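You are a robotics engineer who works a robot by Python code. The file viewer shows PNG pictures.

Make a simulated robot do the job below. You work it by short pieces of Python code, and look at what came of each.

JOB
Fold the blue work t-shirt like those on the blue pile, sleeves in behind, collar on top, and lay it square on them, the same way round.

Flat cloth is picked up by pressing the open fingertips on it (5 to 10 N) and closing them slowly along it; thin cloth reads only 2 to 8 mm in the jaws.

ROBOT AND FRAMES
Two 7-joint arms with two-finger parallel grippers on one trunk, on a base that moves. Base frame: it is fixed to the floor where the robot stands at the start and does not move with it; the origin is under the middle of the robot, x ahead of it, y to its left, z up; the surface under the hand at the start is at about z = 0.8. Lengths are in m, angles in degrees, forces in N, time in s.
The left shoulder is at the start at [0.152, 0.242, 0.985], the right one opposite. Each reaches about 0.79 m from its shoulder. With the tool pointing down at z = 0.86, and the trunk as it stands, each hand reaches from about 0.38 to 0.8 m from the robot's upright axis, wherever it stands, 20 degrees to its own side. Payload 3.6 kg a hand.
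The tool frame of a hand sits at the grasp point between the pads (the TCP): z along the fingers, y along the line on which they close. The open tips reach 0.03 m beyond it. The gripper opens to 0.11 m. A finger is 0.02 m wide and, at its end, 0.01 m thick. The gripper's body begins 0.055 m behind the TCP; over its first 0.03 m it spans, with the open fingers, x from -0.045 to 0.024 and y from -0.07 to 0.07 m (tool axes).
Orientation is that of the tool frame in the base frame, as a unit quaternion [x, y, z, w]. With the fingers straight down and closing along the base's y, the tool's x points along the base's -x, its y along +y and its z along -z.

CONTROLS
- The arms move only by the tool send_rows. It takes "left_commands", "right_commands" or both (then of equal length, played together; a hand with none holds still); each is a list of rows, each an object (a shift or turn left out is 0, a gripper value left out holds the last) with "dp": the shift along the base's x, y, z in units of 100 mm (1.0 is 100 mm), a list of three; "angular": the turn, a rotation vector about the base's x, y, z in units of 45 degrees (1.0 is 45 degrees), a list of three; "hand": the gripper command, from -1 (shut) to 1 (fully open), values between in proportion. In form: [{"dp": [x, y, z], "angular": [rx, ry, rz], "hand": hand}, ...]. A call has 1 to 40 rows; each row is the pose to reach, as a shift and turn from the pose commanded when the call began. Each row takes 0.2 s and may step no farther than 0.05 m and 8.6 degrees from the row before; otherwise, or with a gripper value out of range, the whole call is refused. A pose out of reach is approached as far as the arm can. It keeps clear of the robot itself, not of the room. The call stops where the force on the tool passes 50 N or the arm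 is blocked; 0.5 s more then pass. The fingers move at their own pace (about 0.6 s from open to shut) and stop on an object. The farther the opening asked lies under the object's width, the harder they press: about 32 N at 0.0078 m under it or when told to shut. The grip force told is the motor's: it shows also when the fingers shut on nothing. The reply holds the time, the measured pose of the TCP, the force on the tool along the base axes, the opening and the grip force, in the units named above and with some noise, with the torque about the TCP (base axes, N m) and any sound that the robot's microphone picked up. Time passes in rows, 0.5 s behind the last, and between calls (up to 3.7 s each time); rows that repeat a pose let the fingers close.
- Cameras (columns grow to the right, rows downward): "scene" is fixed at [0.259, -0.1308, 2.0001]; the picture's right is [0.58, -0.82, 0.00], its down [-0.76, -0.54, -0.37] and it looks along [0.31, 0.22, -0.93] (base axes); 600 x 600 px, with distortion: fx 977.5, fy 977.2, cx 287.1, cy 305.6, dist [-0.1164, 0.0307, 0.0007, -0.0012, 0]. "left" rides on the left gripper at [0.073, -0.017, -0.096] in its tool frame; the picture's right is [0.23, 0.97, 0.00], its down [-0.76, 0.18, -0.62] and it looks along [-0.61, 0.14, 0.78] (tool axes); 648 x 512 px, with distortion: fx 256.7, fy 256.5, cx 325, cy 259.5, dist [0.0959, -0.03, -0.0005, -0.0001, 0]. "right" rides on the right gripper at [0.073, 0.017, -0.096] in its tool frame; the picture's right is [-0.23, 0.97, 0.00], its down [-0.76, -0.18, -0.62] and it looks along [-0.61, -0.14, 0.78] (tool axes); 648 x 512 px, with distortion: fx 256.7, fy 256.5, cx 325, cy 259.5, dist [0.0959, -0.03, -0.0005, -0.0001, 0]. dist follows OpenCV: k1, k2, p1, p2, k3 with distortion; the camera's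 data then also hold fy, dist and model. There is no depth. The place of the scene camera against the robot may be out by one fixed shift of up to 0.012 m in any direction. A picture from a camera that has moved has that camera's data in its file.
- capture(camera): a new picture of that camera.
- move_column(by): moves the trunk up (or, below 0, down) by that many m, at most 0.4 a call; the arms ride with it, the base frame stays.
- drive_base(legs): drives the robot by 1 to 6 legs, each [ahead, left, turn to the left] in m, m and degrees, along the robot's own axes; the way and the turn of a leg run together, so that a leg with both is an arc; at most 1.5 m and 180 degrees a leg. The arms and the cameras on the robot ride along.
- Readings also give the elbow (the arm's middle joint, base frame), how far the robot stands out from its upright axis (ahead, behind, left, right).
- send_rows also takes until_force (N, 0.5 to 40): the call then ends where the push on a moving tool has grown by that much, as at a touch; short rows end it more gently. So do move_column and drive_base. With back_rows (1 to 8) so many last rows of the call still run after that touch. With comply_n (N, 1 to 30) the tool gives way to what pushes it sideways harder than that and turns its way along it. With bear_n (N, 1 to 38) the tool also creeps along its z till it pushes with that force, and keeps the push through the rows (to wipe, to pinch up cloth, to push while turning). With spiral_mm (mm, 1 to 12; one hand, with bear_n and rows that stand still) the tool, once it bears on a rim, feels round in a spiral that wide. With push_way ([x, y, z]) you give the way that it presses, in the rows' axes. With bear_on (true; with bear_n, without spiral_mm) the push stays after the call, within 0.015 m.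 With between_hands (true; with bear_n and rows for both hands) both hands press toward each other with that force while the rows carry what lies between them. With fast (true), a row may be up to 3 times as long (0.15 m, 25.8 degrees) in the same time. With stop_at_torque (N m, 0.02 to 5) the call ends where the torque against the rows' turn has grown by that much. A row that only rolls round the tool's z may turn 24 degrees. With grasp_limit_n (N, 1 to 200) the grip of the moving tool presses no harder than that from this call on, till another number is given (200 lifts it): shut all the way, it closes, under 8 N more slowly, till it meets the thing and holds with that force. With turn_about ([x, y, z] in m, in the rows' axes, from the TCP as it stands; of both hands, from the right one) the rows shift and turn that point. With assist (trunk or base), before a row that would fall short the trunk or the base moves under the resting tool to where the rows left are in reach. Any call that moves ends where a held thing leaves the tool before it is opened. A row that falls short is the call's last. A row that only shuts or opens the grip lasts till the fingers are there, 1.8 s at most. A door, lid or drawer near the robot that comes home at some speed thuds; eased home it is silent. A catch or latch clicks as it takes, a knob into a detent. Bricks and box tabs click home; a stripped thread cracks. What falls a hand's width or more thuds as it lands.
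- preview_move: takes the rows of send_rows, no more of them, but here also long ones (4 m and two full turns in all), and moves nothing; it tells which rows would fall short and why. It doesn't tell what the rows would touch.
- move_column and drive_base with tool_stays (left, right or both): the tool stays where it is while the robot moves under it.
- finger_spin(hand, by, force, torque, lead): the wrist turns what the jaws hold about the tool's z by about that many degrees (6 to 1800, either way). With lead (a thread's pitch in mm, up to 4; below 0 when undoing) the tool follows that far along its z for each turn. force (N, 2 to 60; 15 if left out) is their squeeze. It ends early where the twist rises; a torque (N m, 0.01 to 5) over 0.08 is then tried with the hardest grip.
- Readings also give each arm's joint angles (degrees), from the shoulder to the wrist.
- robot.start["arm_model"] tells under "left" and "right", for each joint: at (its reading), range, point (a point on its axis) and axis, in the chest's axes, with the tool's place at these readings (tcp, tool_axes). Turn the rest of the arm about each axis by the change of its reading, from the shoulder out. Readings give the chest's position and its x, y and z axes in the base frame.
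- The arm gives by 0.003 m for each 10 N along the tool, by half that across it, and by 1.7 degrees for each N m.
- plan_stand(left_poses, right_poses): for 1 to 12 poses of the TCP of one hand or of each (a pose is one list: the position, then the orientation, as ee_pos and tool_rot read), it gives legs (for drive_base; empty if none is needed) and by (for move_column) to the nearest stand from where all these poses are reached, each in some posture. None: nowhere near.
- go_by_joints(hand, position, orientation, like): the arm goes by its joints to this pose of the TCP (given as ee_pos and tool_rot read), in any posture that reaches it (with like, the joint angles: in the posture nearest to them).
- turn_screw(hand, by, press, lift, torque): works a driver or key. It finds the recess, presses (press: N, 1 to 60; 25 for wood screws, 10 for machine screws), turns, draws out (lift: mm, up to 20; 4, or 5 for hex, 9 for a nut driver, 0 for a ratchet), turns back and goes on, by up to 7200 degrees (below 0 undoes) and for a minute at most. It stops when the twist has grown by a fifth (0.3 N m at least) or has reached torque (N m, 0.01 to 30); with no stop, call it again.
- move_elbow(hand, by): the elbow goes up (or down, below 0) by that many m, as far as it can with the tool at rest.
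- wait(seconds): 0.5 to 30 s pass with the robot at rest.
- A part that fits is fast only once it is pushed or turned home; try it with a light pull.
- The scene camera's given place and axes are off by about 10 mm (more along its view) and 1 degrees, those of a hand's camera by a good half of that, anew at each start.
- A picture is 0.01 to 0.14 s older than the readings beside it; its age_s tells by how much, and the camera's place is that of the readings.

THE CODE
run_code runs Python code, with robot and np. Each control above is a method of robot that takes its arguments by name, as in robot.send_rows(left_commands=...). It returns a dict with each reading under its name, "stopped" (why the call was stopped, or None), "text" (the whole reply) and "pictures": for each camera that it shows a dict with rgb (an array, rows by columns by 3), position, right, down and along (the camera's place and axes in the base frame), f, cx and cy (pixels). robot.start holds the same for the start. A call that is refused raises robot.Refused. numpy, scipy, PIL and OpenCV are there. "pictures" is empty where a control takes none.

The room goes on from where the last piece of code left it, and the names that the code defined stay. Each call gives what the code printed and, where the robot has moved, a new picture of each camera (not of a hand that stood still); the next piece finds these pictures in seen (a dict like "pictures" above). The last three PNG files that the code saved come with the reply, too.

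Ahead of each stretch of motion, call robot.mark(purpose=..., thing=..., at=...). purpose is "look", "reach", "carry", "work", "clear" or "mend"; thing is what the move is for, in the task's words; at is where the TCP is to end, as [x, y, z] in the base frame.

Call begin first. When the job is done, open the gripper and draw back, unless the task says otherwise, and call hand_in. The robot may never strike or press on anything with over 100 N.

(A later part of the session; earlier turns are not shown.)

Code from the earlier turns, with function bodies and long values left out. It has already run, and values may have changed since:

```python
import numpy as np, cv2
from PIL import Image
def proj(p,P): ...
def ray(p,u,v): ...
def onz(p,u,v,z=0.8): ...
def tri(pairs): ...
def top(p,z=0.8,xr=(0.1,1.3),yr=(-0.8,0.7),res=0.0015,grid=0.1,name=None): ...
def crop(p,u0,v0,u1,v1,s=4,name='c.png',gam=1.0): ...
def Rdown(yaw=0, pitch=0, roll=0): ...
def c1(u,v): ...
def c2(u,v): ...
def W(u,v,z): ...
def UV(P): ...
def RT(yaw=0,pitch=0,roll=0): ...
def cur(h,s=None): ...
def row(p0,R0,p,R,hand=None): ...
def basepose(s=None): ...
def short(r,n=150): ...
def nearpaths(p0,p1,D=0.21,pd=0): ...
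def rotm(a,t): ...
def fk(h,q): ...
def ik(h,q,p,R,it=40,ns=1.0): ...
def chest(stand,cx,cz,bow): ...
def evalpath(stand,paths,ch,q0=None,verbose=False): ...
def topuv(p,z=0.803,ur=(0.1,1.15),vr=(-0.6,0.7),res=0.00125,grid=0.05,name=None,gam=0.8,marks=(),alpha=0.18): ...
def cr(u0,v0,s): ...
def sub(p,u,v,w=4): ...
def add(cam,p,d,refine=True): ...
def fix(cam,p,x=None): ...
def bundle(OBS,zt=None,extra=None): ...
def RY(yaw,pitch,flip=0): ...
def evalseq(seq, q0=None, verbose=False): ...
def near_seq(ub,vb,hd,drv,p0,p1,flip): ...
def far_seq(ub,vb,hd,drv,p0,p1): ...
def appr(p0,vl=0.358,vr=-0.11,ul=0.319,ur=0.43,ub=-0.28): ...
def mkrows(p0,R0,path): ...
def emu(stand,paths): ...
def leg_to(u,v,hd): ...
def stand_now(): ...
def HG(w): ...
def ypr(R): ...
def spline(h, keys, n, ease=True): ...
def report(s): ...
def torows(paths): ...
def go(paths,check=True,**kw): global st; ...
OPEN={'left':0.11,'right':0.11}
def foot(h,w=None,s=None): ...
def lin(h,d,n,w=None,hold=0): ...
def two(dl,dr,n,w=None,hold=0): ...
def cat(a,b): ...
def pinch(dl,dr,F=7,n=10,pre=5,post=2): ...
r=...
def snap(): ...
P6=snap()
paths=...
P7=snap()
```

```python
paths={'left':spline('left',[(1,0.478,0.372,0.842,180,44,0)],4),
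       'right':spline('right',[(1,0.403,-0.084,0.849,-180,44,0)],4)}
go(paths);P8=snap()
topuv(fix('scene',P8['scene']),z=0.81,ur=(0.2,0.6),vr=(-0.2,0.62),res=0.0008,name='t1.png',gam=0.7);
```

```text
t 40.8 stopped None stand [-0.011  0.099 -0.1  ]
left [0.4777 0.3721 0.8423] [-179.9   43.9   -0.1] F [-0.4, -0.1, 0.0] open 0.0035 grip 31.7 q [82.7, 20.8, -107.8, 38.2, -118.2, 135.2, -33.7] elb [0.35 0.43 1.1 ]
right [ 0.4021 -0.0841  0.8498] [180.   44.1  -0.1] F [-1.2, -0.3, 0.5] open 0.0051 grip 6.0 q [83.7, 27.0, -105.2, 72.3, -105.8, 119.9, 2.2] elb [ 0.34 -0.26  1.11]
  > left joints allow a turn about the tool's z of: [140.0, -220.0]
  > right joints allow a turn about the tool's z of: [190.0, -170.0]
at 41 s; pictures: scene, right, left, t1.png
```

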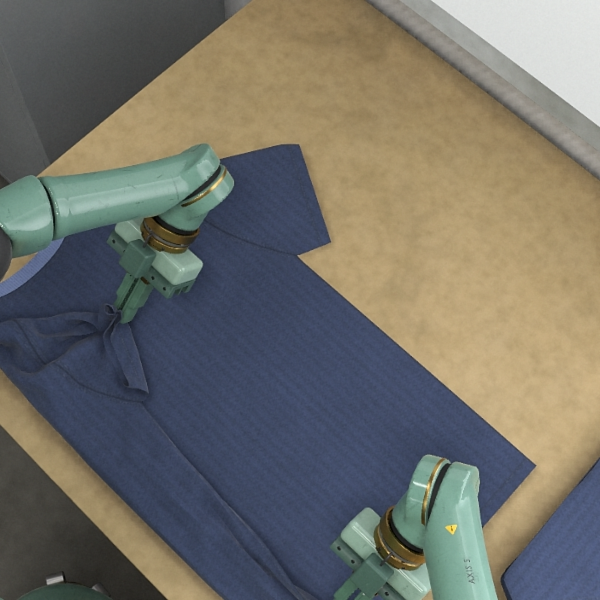

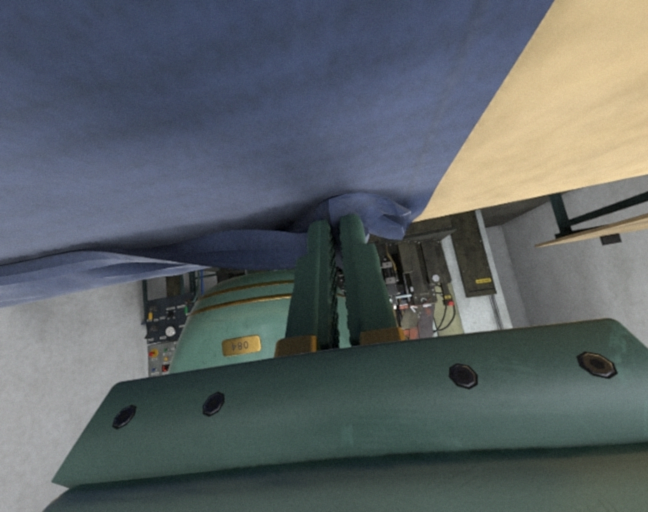

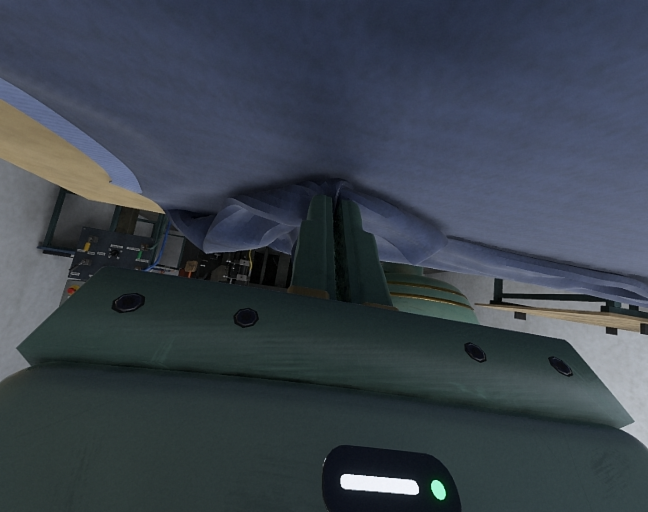

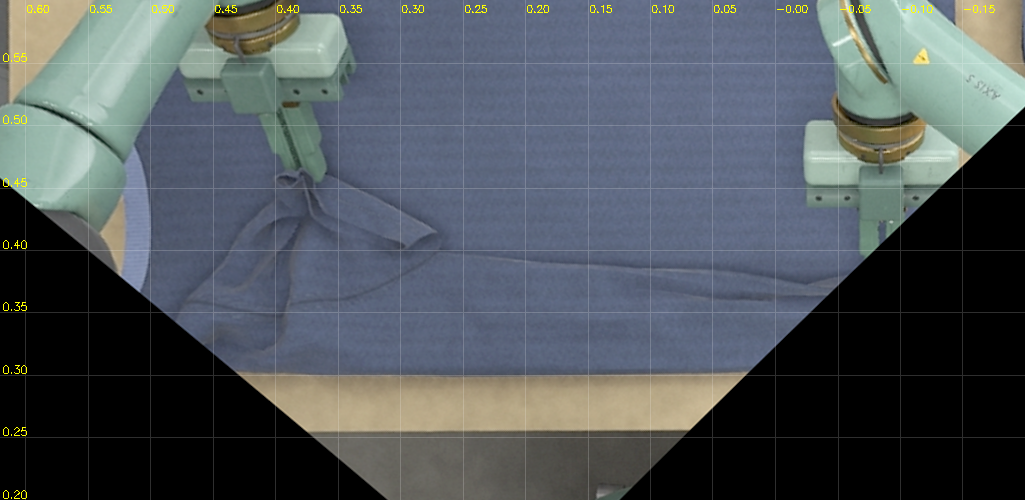

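```python
robot.mark(purpose='clear',thing='near flap of the t-shirt',at=list(W(0.58,0.37,1.0)))
pa=two((0.012,0,0.002),(0.012,0,0.002),4,0.05)
go(pa)
robot.mark(purpose='reach',thing='far sleeve and hem corner of the t-shirt',at=list(W(0.58,0.37,1.0)))
paths={'left':spline('left',[(0.3,0.52,0.372,0.875,180,36,0.05),(1,0.58,0.37,1.0,180,0,0.05)],10),
       'right':spline('right',[(0.3,0.445,-0.086,0.882,-180,36,0.05),(1,0.51,-0.10,1.0,-180,0,0.05)],10)}
go(paths);P9=snap()
topuv(fix('scene',P9['scene']),z=0.81,ur=(0.2,0.85),vr=(-0.2,0.62),res=0.0008,name='t1.png',gam=0.7);
topuv(fix('left',P9['left']),z=0.81,ur=(0.2,0.65),vr=(-0.2,0.62),res=0.0008,name='t2.png',gam=0.7);
topuv(fix('right',P9['right']),z=0.81,ur=(0.2,0.65),vr=(-0.3,0.3),res=0.0008,name='t3.png',gam=0.7);
```

```text
t 42.0 stopped None stand [-0.011  0.099 -0.1  ]
left [0.4903 0.372  0.8442] [179.8  44.2   0.2] F [-0.1, -0.2, -0.1] open 0.0499 grip 0.0 q [82.5, 15.3, -111.4, 27.1, -118.4, 138.7, -42.2] elb [0.36 0.4  1.1 ]
right [ 0.4147 -0.0842  0.8514] [180.   44.2  -0.1] F [-0.9, -0.6, 0.3] open 0.0501 grip 0.0 q [84.4, 25.1, -106.1, 68.1, -105.6, 121.4, -1.0] elb [ 0.34 -0.25  1.11]
  > left joints allow a turn about the tool's z of: [130.0, -220.0]
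  > right joints allow a turn about the tool's z of: [180.0, -170.0]
t 44.6 stopped None stand [-0.011  0.099 -0.1  ]
left [0.5797 0.37   1.    ] [179.9  -0.3  -0.3] F [0.1, -0.1, 0.0] open 0.0499 grip 0.1 q [97.5, 38.4, -88.4, 73.4, -127.2, 110.7, -0.7] elb [0.33 0.51 1.19]
right [ 0.5095 -0.0997  1.0003] [179.9  -0.4   0.1] F [-0.1, 0.1, 0.1] open 0.0501 grip 0.0 q [102.1, 39.3, -95.0, 94.6, -120.9, 105.4, 21.7] elb [ 0.32 -0.32  1.2 ]
  > left joints allow a turn about the tool's z of: [170.0, -190.0]
  > right joints allow a turn about the tool's z of: [170.0, -200.0]
at 45 s; pictures: scene, right, left, t1.png, t2.png, t3.png
```

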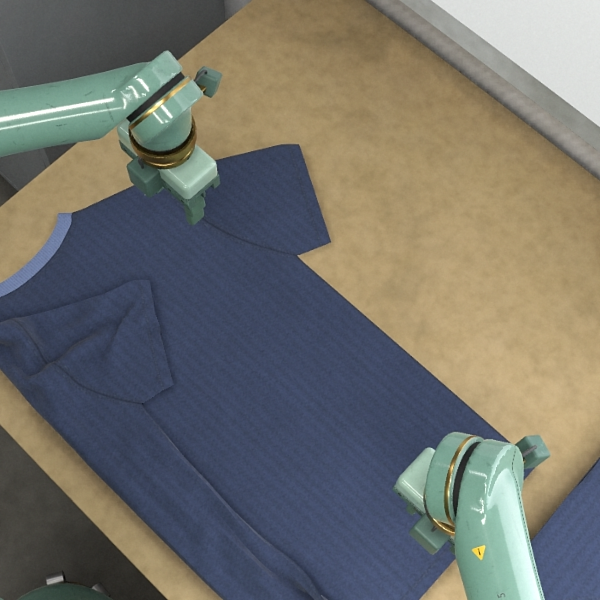

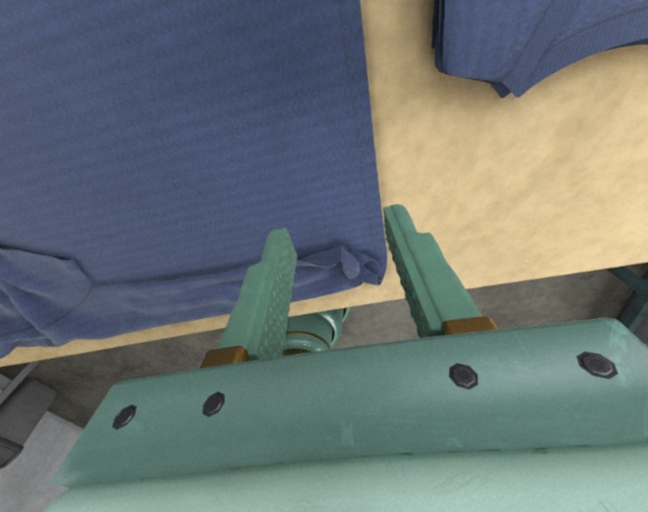

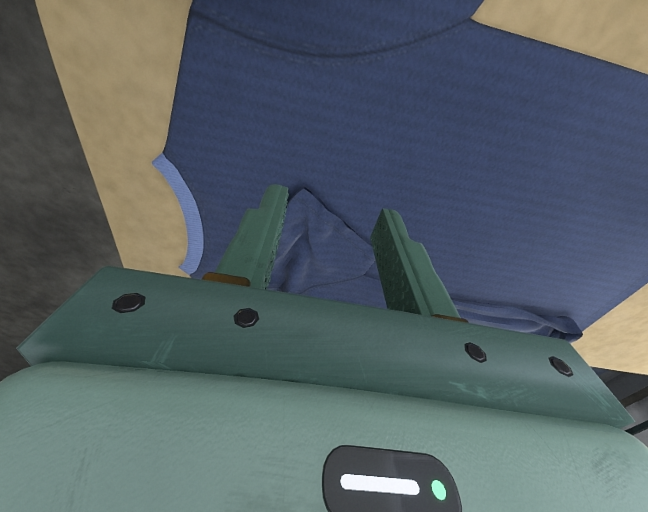

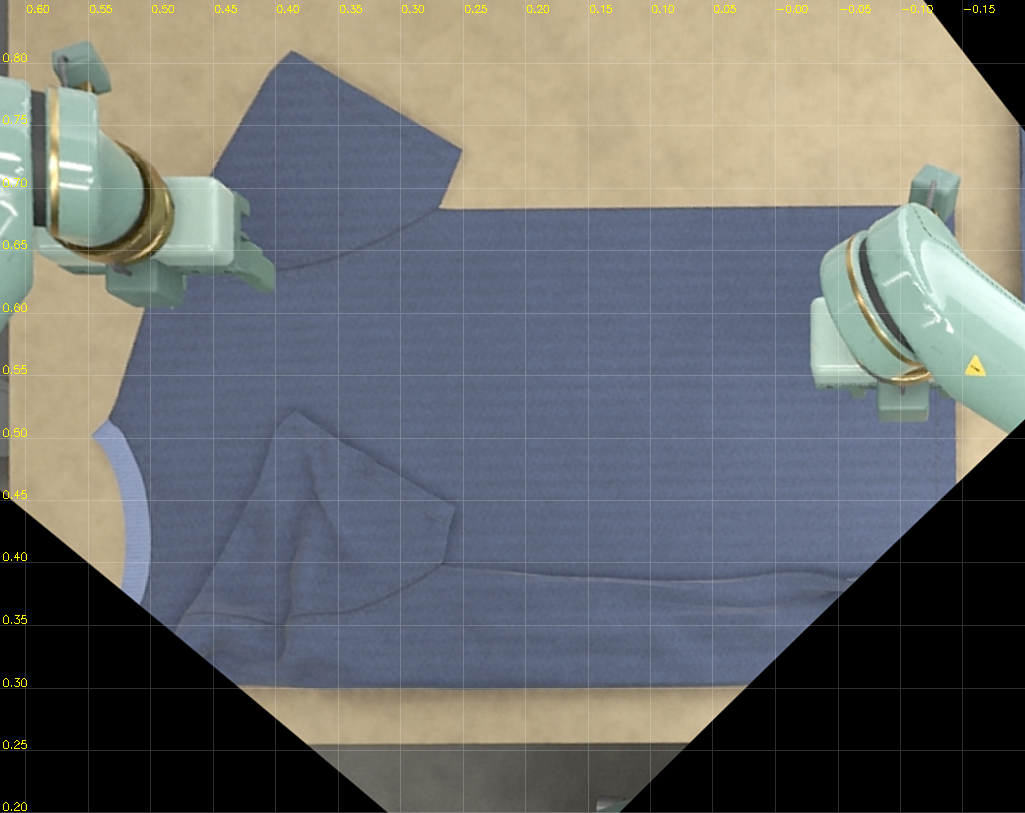

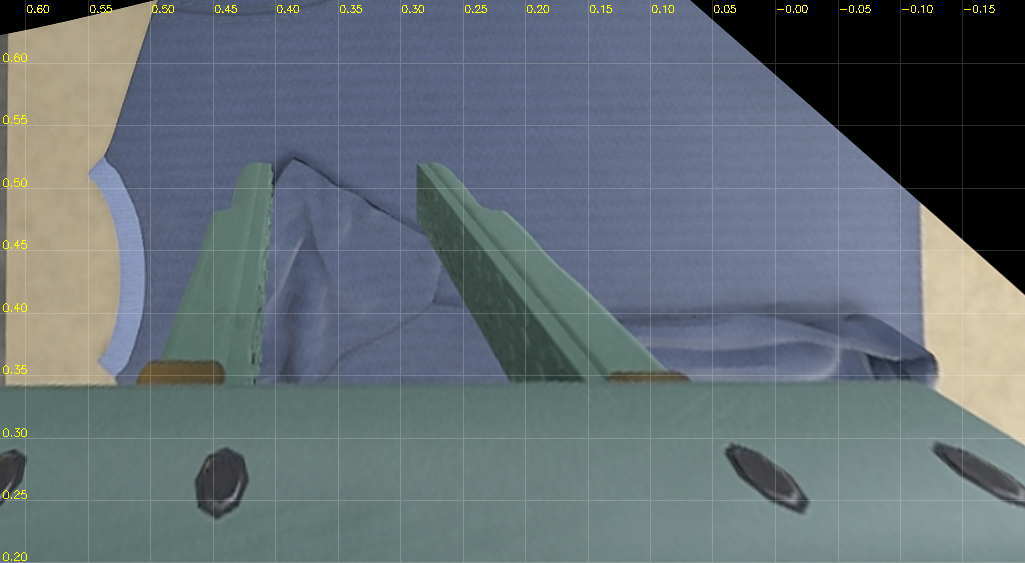

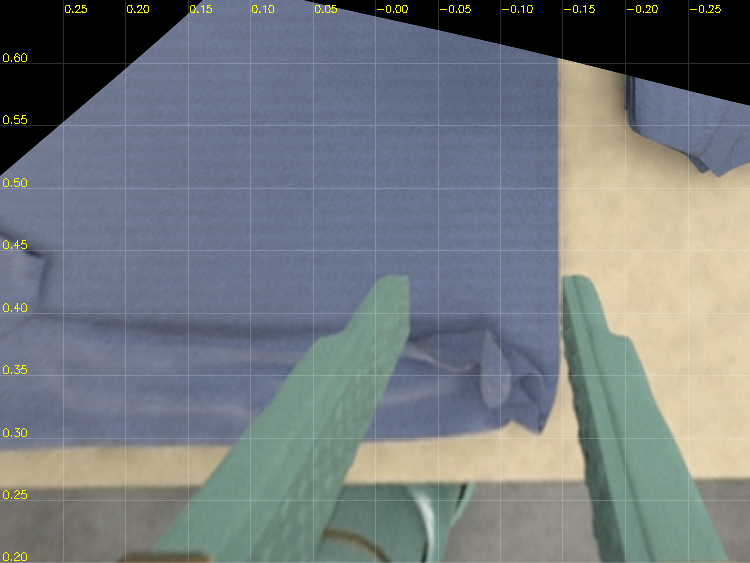

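```python
crop(P9['right'],280,210,410,310,8,'c1.png',0.7)
crop(P9['left'],470,280,600,360,8,'c2.png',0.6)
crop(P9['scene'],200,480,360,600,6,'c3.png',0.6)
```

```text
at 45 s; pictures: c1.png, c2.png, c3.png
```

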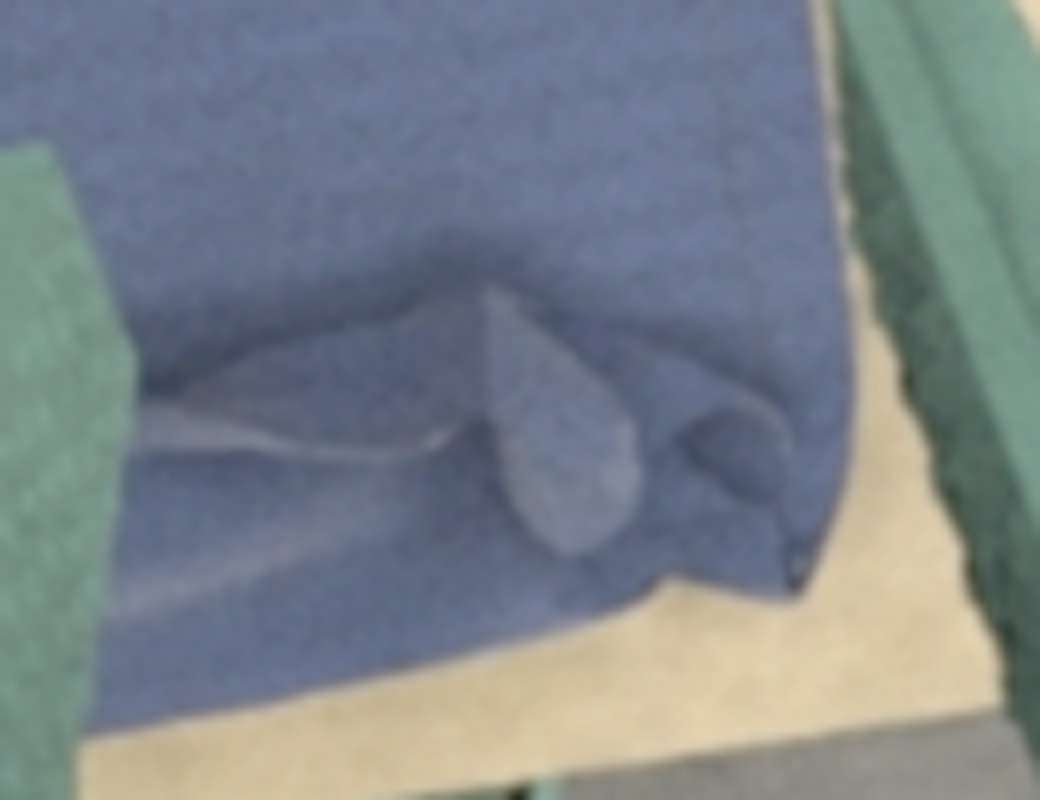

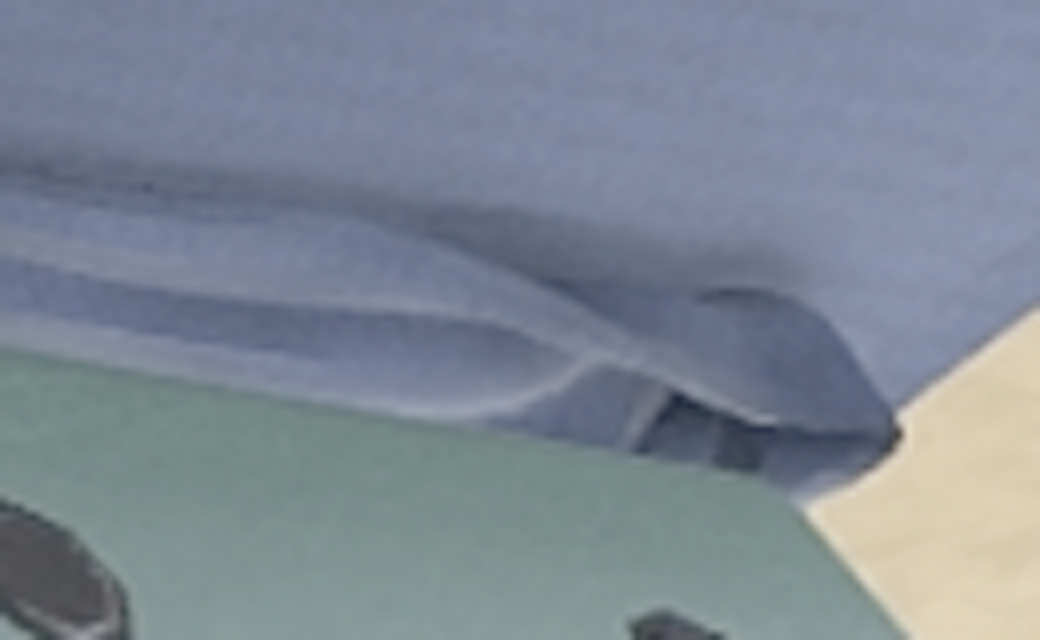

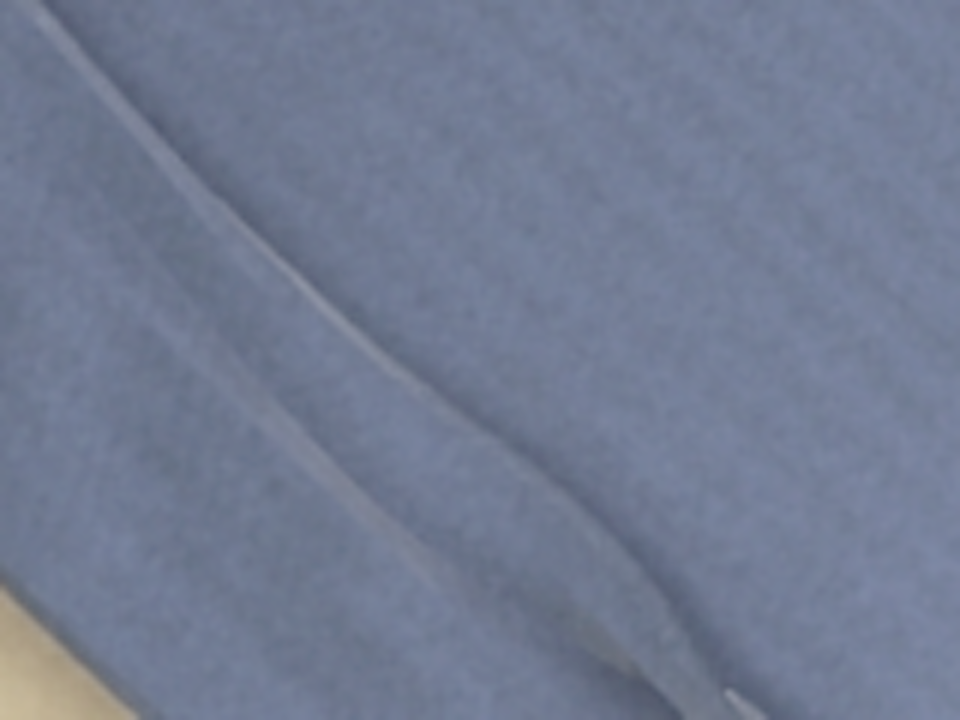

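```python
def far_A(pl,pr):
    return {'left':[(W(0.74,0.375,0.92),RT(180,-pl)),(W(0.768,0.375,0.825),RT(180,-pl)),(W(0.68,0.37,0.9),RT(180,-20))],
            'right':[(W(0.66,-0.113,0.92),RT(180,-pr)),(W(0.678,-0.113,0.83),RT(180,-pr)),(W(0.64,-0.1,0.88),RT(180,-10))]}
for stand in [(0.1,0.12,0),(0.12,0.12,0),(0.1,0.12,-5)]:
    for pl,pr in [(12,-10),(5,-20)]:
        print('A',stand,pl,pr,short(emu(stand,far_A(pl,pr)),110))
for stand in [(-0.1,0.12,0),(-0.15,0.12,0),(-0.2,0.12,0)]:
    for p in (30,40,50):
        B={'left':[(W(stand[0]+0.58,0.37,0.9),RT(180,-20)),(W(0.37,0.37,0.845),RT(180,-p))],'right':[(W(stand[0]+0.6,-0.1,0.88),RT(180,-10)),(W(0.47,-0.1,0.85),RT(180,-p))]}
        print('B',stand,p,short(emu(stand,B),110))
```

```text
A (0.1, 0.12, 0) 12 -10 [('l', 'None'), ('r', 'None')]
A (0.1, 0.12, 0) 5 -20 [('l', 'None'), ('r', 'None')]
A (0.12, 0.12, 0) 12 -10 [('l', 'None'), ('r', 'None')]
A (0.12, 0.12, 0) 5 -20 [('l', 'None'), ('r', 'None')]
A (0.1, 0.12, -5) 12 -10 [('l', 'None'), ('r', 'None')]
A (0.1, 0.12, -5) 5 -20 [('l', 'None'), ('r', 'row 2 (row 2: the arm is stretched; short by 0.04 m and 0.0 degrees; another posture of the arm reaches the la')]
B (-0.1, 0.12, 0) 30 [('l', 'None'), ('r', 'None')]
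B (-0.1, 0.12, 0) 40 [('l', 'row 2 (row 2: joint 5 at its end (1 is at the shoulder); short by 0.038 m and 6.0 degrees; another posture of '), ('r', 'None')]
B (-0.1, 0.12, 0) 50 [('l', 'row 2 (row 2: joint 5 at its end (1 is at the shoulder); short by 0.058 m and 14.0 degrees; another posture of'), ('r', 'row 2 (row 2: joint 5 at its end (1 is at the shoulder); short by 0.01 m and 10.0 degrees; another posture of ')]
B (-0.15, 0.12, 0) 30 [('l', 'None'), ('r', 'None')]
B (-0.15, 0.12, 0) 40 [('l', 'row 2 (row 2: joint 5 at its end (1 is at the shoulder); short by 0.018 m and 4.0 degrees; another posture of '), ('r', 'None')]
B (-0.15, 0.12, 0) 50 [('l', 'row 2 (row 2: joint 5 at its end (1 is at the shoulder); short by 0.037 m and 14.0 degrees; another posture of'), ('r', 'row 2 (row 2: joint 5 at its end (1 is at the shoulder); short by 0.006 m and 7.0 degrees; another posture of ')]
B (-0.2, 0.12, 0) 30 [('l', 'None'), ('r', 'None')]
B (-0.2, 0.12, 0) 40 [('l', 'row 2 (row 2: joint 5 at its end (1 is at the shoulder); short by 0.004 m and 2.0 degrees; another posture of '), ('r', 'None')]
B (-0.2, 0.12, 0) 50 [('l', 'row 2 (row 2: joint 5 at its end (1 is at the shoulder); short by 0.02 m and 11.0 degrees; another posture of '), ('r', 'row 2 (row 2: joint 5 at its end (1 is at the shoulder); short by 0.005 m and 3.0 degrees; another posture of ')]
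at 45 s; pictures: scene
```

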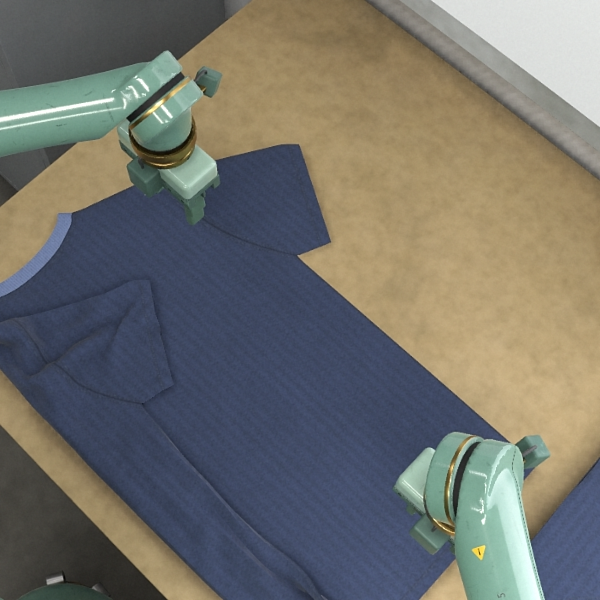

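```python
robot.mark(purpose='reach',thing='far sleeve and hem corner of the t-shirt',at=list(W(0.769,0.375,0.83)))
st=robot.drive_base(legs=[leg_to(0.10,0.12,0)]);report(st)
assert st['stopped'] is None
paths={'left':spline('left',[(0.55,0.755,0.378,0.93,180,-4,0.043),(1,0.769,0.375,0.862,180,-5,0.04)],8),
       'right':spline('right',[(0.55,0.668,-0.105,0.93,-180,12,0.04),(1,0.681,-0.111,0.866,-180,18,0.036)],8)}
go(paths);P10=snap()
def showfeet(P,z=0.805,name='t1.png'):
    ims=[]
    for h in ('left','right'):
        c=UV(cur(h)[0]);ims.append(topuv(fix(h,P[h]),z=z,ur=(c[0]-0.12,c[0]+0.1201),vr=(c[1]-0.13,c[1]+0.1301),res=0.0005,grid=0.02,marks=foot(h),gam=0.7))
    Image.fromarray(np.hstack(ims)).save(name)
showfeet(P10)
```

```text
t 46.8 stopped None stand [ 0.101  0.122 -0.6  ]
left [0.6903 0.3873 1.    ] [179.7  -0.2  -0.2] F [-0.2, -0.4, 0.0] open 0.0499 grip 0.1 q [97.5, 38.3, -88.4, 73.3, -127.1, 110.8, -0.8] elb [0.44 0.53 1.19]
right [ 0.6188 -0.0819  1.0003] [179.7  -0.4   0.1] F [0.1, 0.3, 0.7] open 0.0501 grip 0.1 q [102.1, 39.2, -95.1, 94.5, -120.8, 105.4, 21.6] elb [ 0.43 -0.3   1.2 ]
t 49.5 stopped None stand [ 0.1    0.122 -0.6  ]
left [0.7695 0.3749 0.8624] [-180.    -4.9   -0.1] F [0.2, -0.2, 0.1] open 0.0407 grip 0.1 q [83.7, 16.0, -84.8, 29.8, -125.0, 87.7, -10.9] elb [0.47 0.42 1.11]
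right [ 0.6815 -0.1106  0.8656] [179.9  18.1   0. ] F [-0.4, 0.1, 0.4] open 0.037 grip 0.0 q [88.4, 15.4, -103.7, 36.5, -111.3, 109.1, -15.5] elb [ 0.47 -0.18  1.13]
  > left joints allow a turn about the tool's z of: [160.0, -190.0]
  > right joints allow a turn about the tool's z of: [190.0, -150.0]
at 50 s; pictures: scene, right, left, t1.png
```

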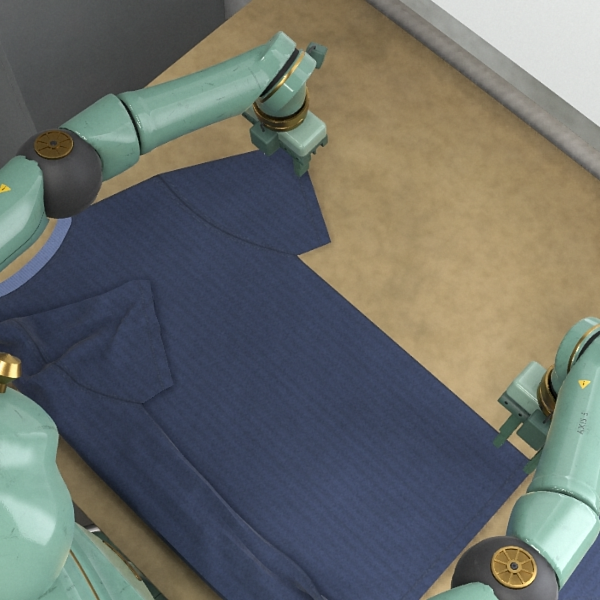

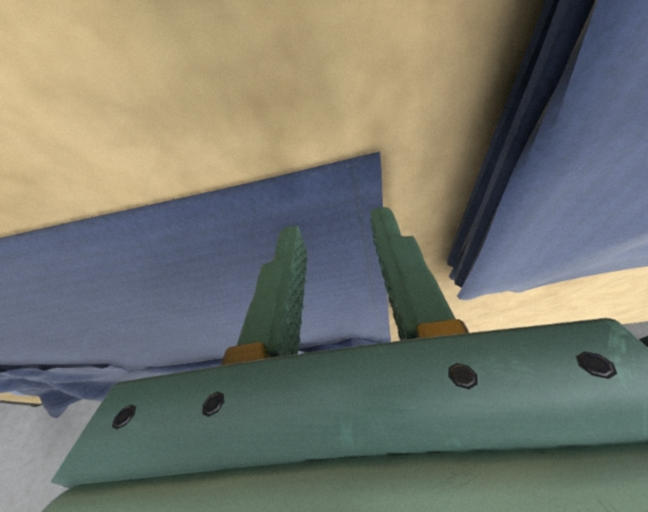

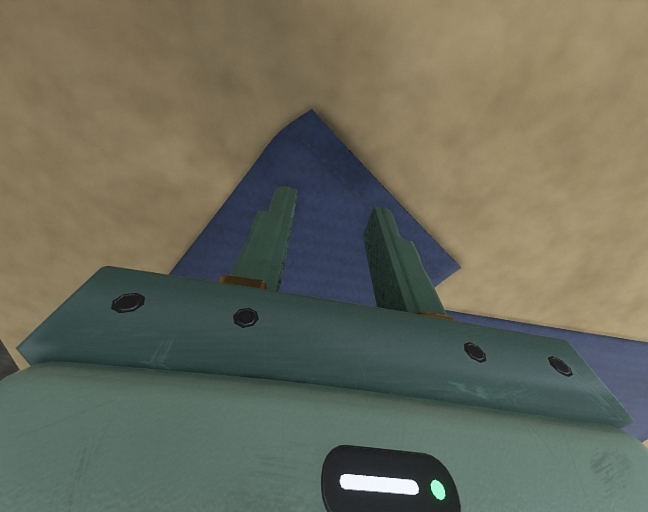

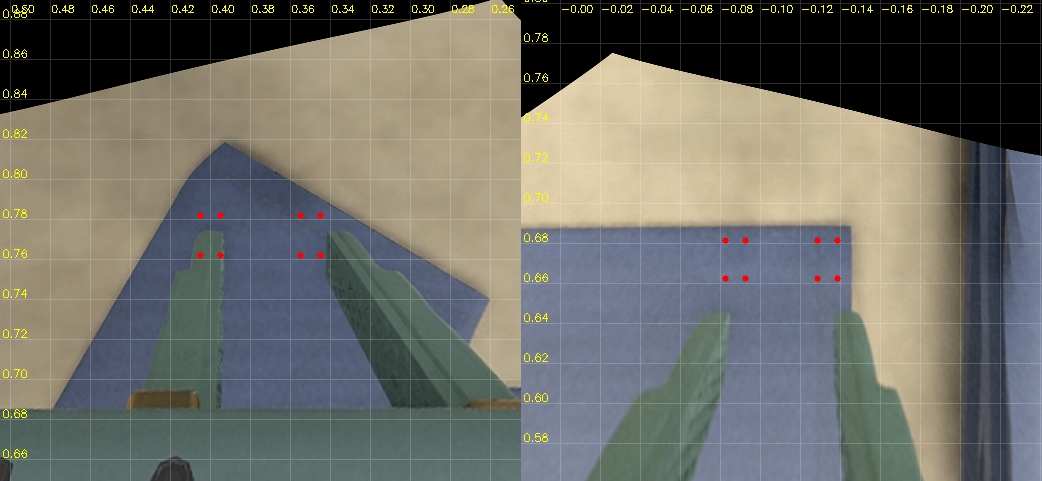

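```python
pa={}
for h,d in (('left',(0.004,0.006,-0.037)),('right',(0,0.001,-0.034))):
    p,R=cur(h); pa[h]=[(p+W(d[0]*min(1,(i+1)/2),d[1]*min(1,(i+1)/2),d[2]*(i+1)/5),R,HG(OPEN[h])) for i in range(5)]
go(pa,until_force=3)
pinch((-0.008,0,0),(0,0.012,0),n=7,pre=5,post=3);
```

```text
left hand would fall short: row 4, 5 (row 4: the arm is stretched; short by 0.008 m and 0.0 degrees; the last pose is in reach with the trunk moved by -0.1 m; with assist the robot looks for a place from which the rows are in reach)
Traceback (most recent call last):
  File "code37", line 5, in <module>
    go(pa,until_force=3)
    ~~^^^^^^^^^^^^^^^^^^
  File "code18", line 35, in go
    if 'every row' not in r['text']: print(r['text']); raise SystemExit('preview failed')
                                                       ^^^^^^^^^^^^^^^^^^^^^^^^^^^^^^^^^^
SystemExit: preview failed
at 50 s; pictures: scene
```

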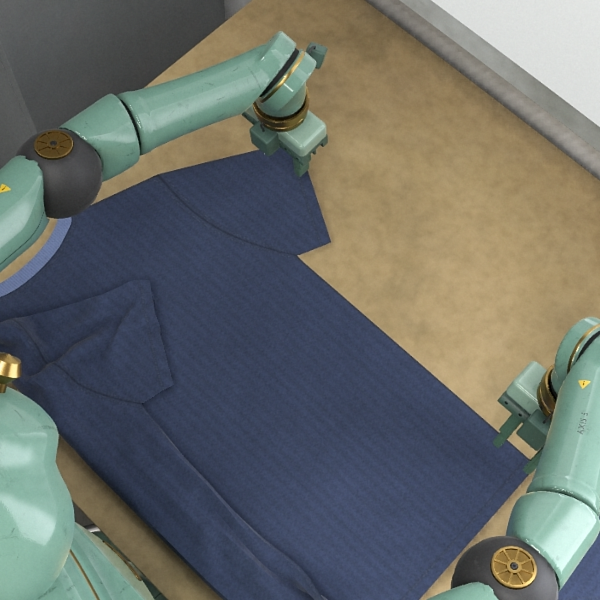

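```python
paths={'left':spline('left',[(0.5,0.7695,0.381,0.845,180,-13,0.04),(1,0.7695,0.381,0.824,180,-14,0.04)],5,False),
       'right':spline('right',[(0.5,0.68,-0.1095,0.85,-180,15,0.036),(1,0.68,-0.1095,0.832,-180,15,0.036)],5,False)}
go(paths,until_force=3)
pinch((-0.008,0,0),(0,0.012,0),n=7,pre=5,post=3);
```

```text
t 51.8 stopped stopped in row 5 (right hand): the force on the tool changed by as much as was asked; the commanded pose now lies on the row's line, as far along as the tool got stand [ 0.1    0.122 -0.6  ]
left [0.7695 0.3809 0.8288] [179.8 -13.8  -0.1] F [0.3, -0.3, 1.1] open 0.0407 grip 0.0 q [78.0, 23.7, -82.8, 44.6, -129.0, 74.7, 2.8] elb [0.46 0.46 1.09]
right [ 0.68   -0.1096  0.8369] [180.   14.9   0. ] F [-0.6, 0.3, 0.9] open 0.0352 grip 0.1 q [85.4, 17.1, -101.7, 40.0, -112.0, 101.7, -9.9] elb [ 0.47 -0.19  1.11]
  > left joints allow a turn about the tool's z of: [180.0, -180.0]
  > right joints allow a turn about the tool's z of: [190.0, -160.0]
  > stopped in row 5 (right hand): the force on the tool changed by as much as was asked; the commanded pose now lies on the row's line, as far along as the tool got
t 55.0 stopped None stand [ 0.1    0.122 -0.6  ]
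left [0.7621 0.3812 0.8283] [179.8 -14.1   0.1] F [1.2, -0.7, 6.5] open 0.003 grip 31.6 q [77.5, 25.9, -83.0, 48.9, -129.8, 74.6, 5.1] elb [0.45 0.47 1.09]
right [ 0.6796 -0.0982  0.8363] [179.9  14.7   0.2] F [-0.1, -1.0, 6.2] open 0.0057 grip 3.3 q [85.2, 15.8, -101.7, 39.6, -112.0, 101.6, -8.7] elb [ 0.47 -0.18  1.11]
  > left joints allow a turn about the tool's z of: [180.0, -180.0]
  > right joints allow a turn about the tool's z of: [190.0, -160.0]
at 55 s; pictures: scene, right, left
```

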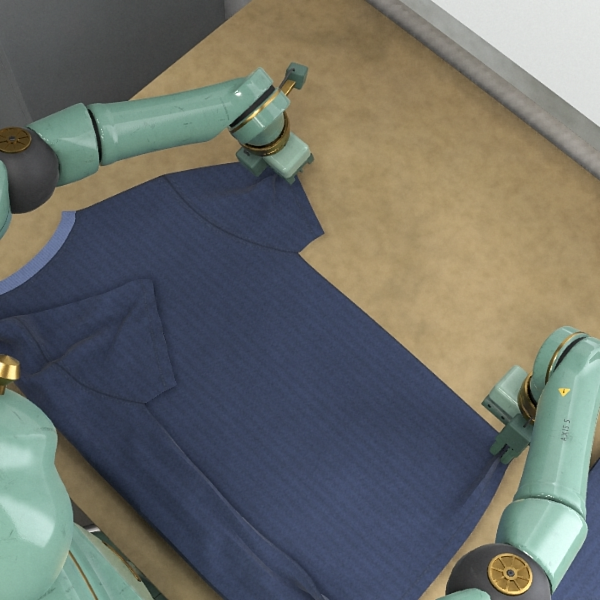

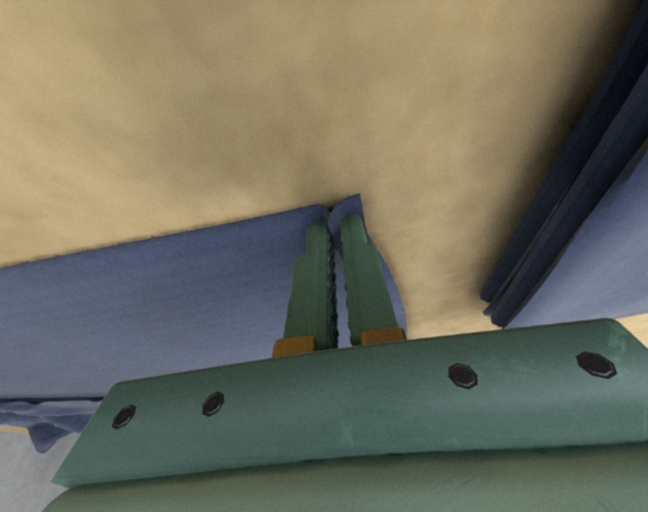

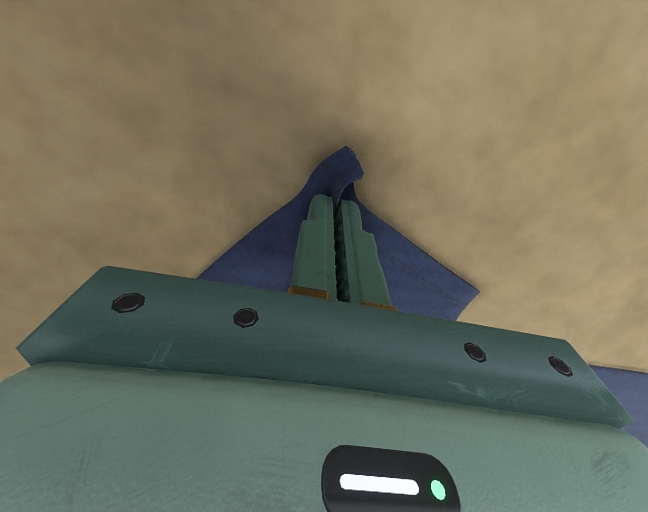

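```python
robot.mark(purpose='work',thing='fold the far side and sleeve over the back',at=list(W(0.375,0.38,0.845)))
paths={'left':spline('left',[(0.4,0.745,0.378,0.868,180,-17,0),(1,0.69,0.375,0.903,180,-22,0)],9),
       'right':spline('right',[(0.4,0.655,-0.095,0.872,-180,0,0),(1,0.578,-0.093,0.888,-180,-28,0)],9)}
go(paths);P11=snap()
```

```text
t 57.3 stopped None stand [ 0.1    0.122 -0.6  ]
left [0.6891 0.3753 0.8991] [-179.8  -21.7    0.1] F [0.0, -0.1, -0.1] open 0.003 grip 32.2 q [80.5, 46.0, -84.8, 92.2, -142.7, 81.0, 28.2] elb [0.4  0.56 1.12]
right [ 0.5784 -0.0923  0.8848] [-179.9  -27.8   -0.2] F [0.1, 0.5, -0.3] open 0.0039 grip 31.9 q [84.7, 51.1, -101.1, 120.6, -160.6, 81.9, 57.1] elb [ 0.38 -0.35  1.13]
  > left joints allow a turn about the tool's z of: [220.0, -160.0]
  > right joints allow a turn about the tool's z of: [120.0, -260.0]
at 58 s; pictures: scene, right, left
```

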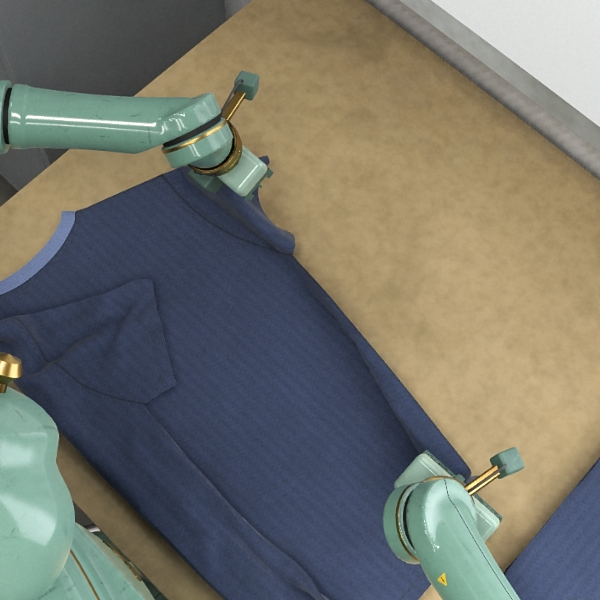

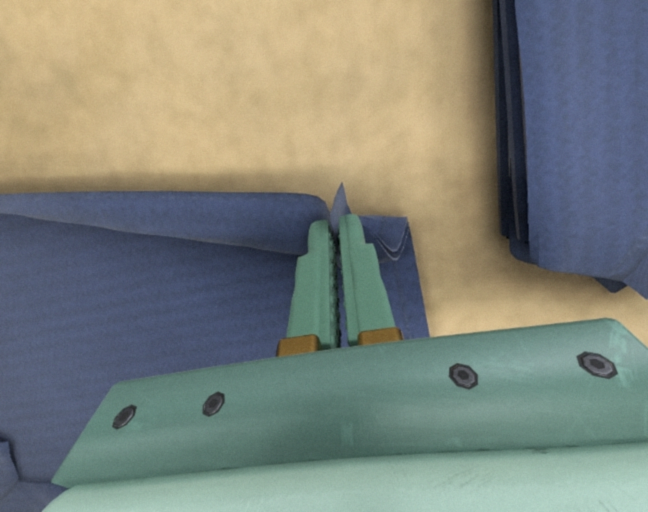

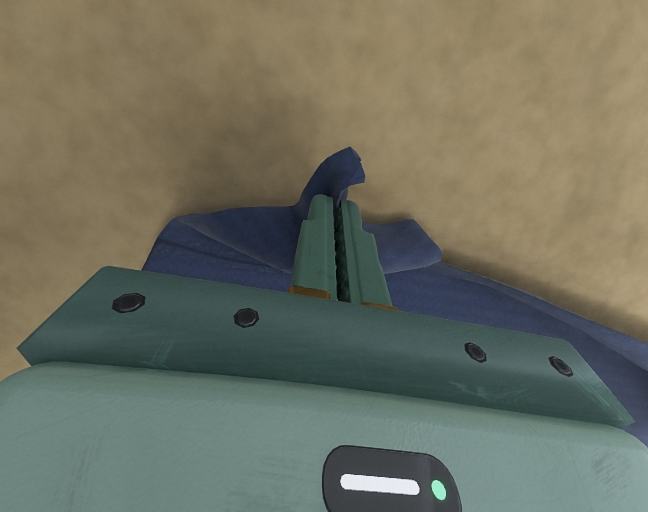

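```python
st=robot.drive_base(legs=[[-0.2,0,0]],tool_stays='right');report(st)
assert st['stopped'] is None
P12=snap()
topuv(fix('scene',P12['scene']),z=0.81,ur=(0.25,0.75),vr=(-0.2,0.62),res=0.0008,name='t1.png',gam=0.7);
```

```text
t 62.8 stopped None stand [-0.104  0.123 -0.6  ]
left [0.486  0.3766 0.899 ] [-179.8  -21.7    0.1] F [0.6, -0.2, -0.1] open 0.003 grip 31.7 q [80.6, 46.0, -84.8, 92.2, -142.6, 81.1, 28.2] elb [0.2  0.57 1.12]
right [ 0.5743 -0.0929  0.8844] [-179.8  -27.6   -0.1] F [-0.3, 0.4, -0.4] open 0.0039 grip 32.1 q [85.5, 27.7, -93.2, 65.0, -134.4, 65.7, 27.8] elb [ 0.25 -0.24  1.12]
at 63 s; pictures: scene, right, left, t1.png
```

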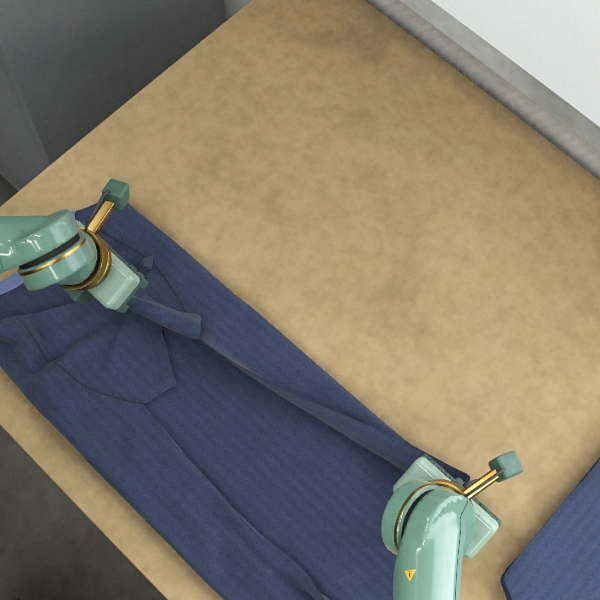

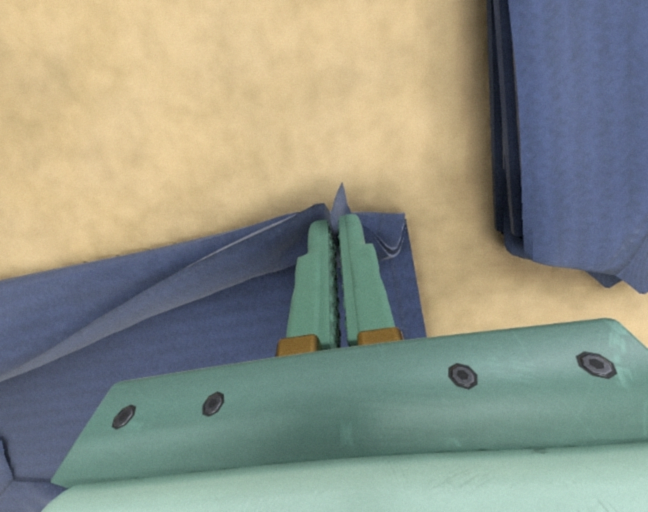

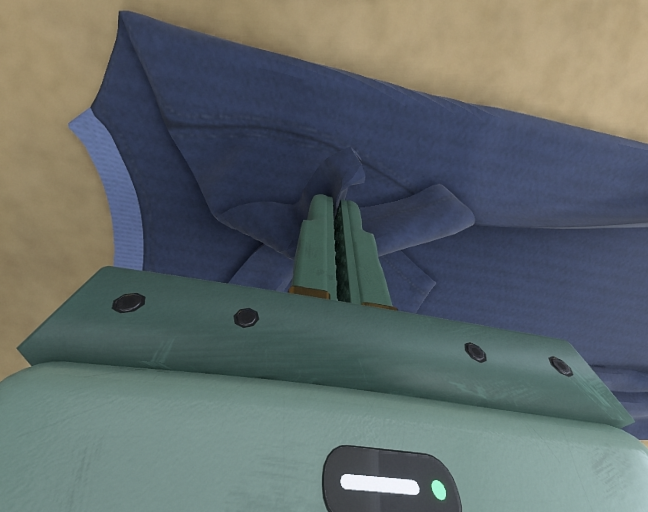

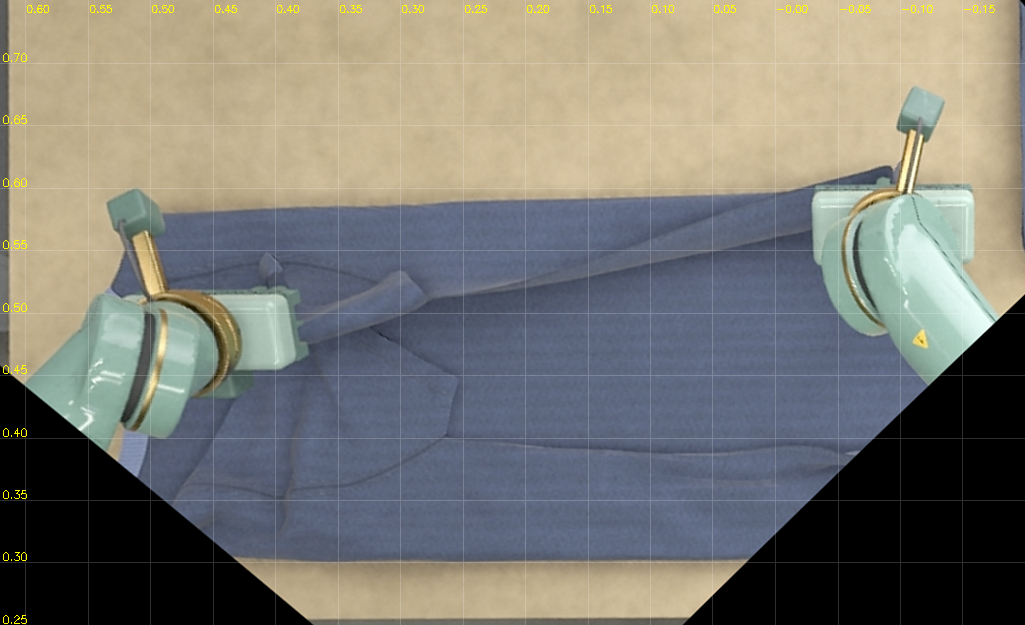

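```python
paths={'left':spline('left',[(1,0.42,0.381,0.852,180,-33,0)],7),
       'right':spline('right',[(1,0.507,-0.098,0.853,-180,-43,0)],7)}
go(paths);P13=snap()
topuv(fix('scene',P13['scene']),z=0.81,ur=(0.25,0.75),vr=(-0.2,0.62),res=0.0008,name='t1.png',gam=0.7);
```

```text
t 64.9 stopped None stand [-0.104  0.123 -0.6  ]
left [0.4201 0.3809 0.8522] [179.9 -32.7   0.1] F [0.0, -0.4, 0.5] open 0.003 grip 31.9 q [75.5, 55.6, -95.1, 110.9, -163.3, 69.6, 54.2] elb [0.16 0.6  1.11]
right [ 0.5069 -0.098   0.8538] [-179.9  -42.9    0.2] F [-0.5, 0.8, -0.5] open 0.0039 grip 31.9 q [98.0, 34.2, -127.1, 93.0, -163.8, 51.2, 85.9] elb [ 0.24 -0.28  1.17]
  > left joints allow a turn about the tool's z of: [260.0, -120.0]
  > right joints allow a turn about the tool's z of: [90.0, -280.0]
at 65 s; pictures: scene, right, left, t1.png
```

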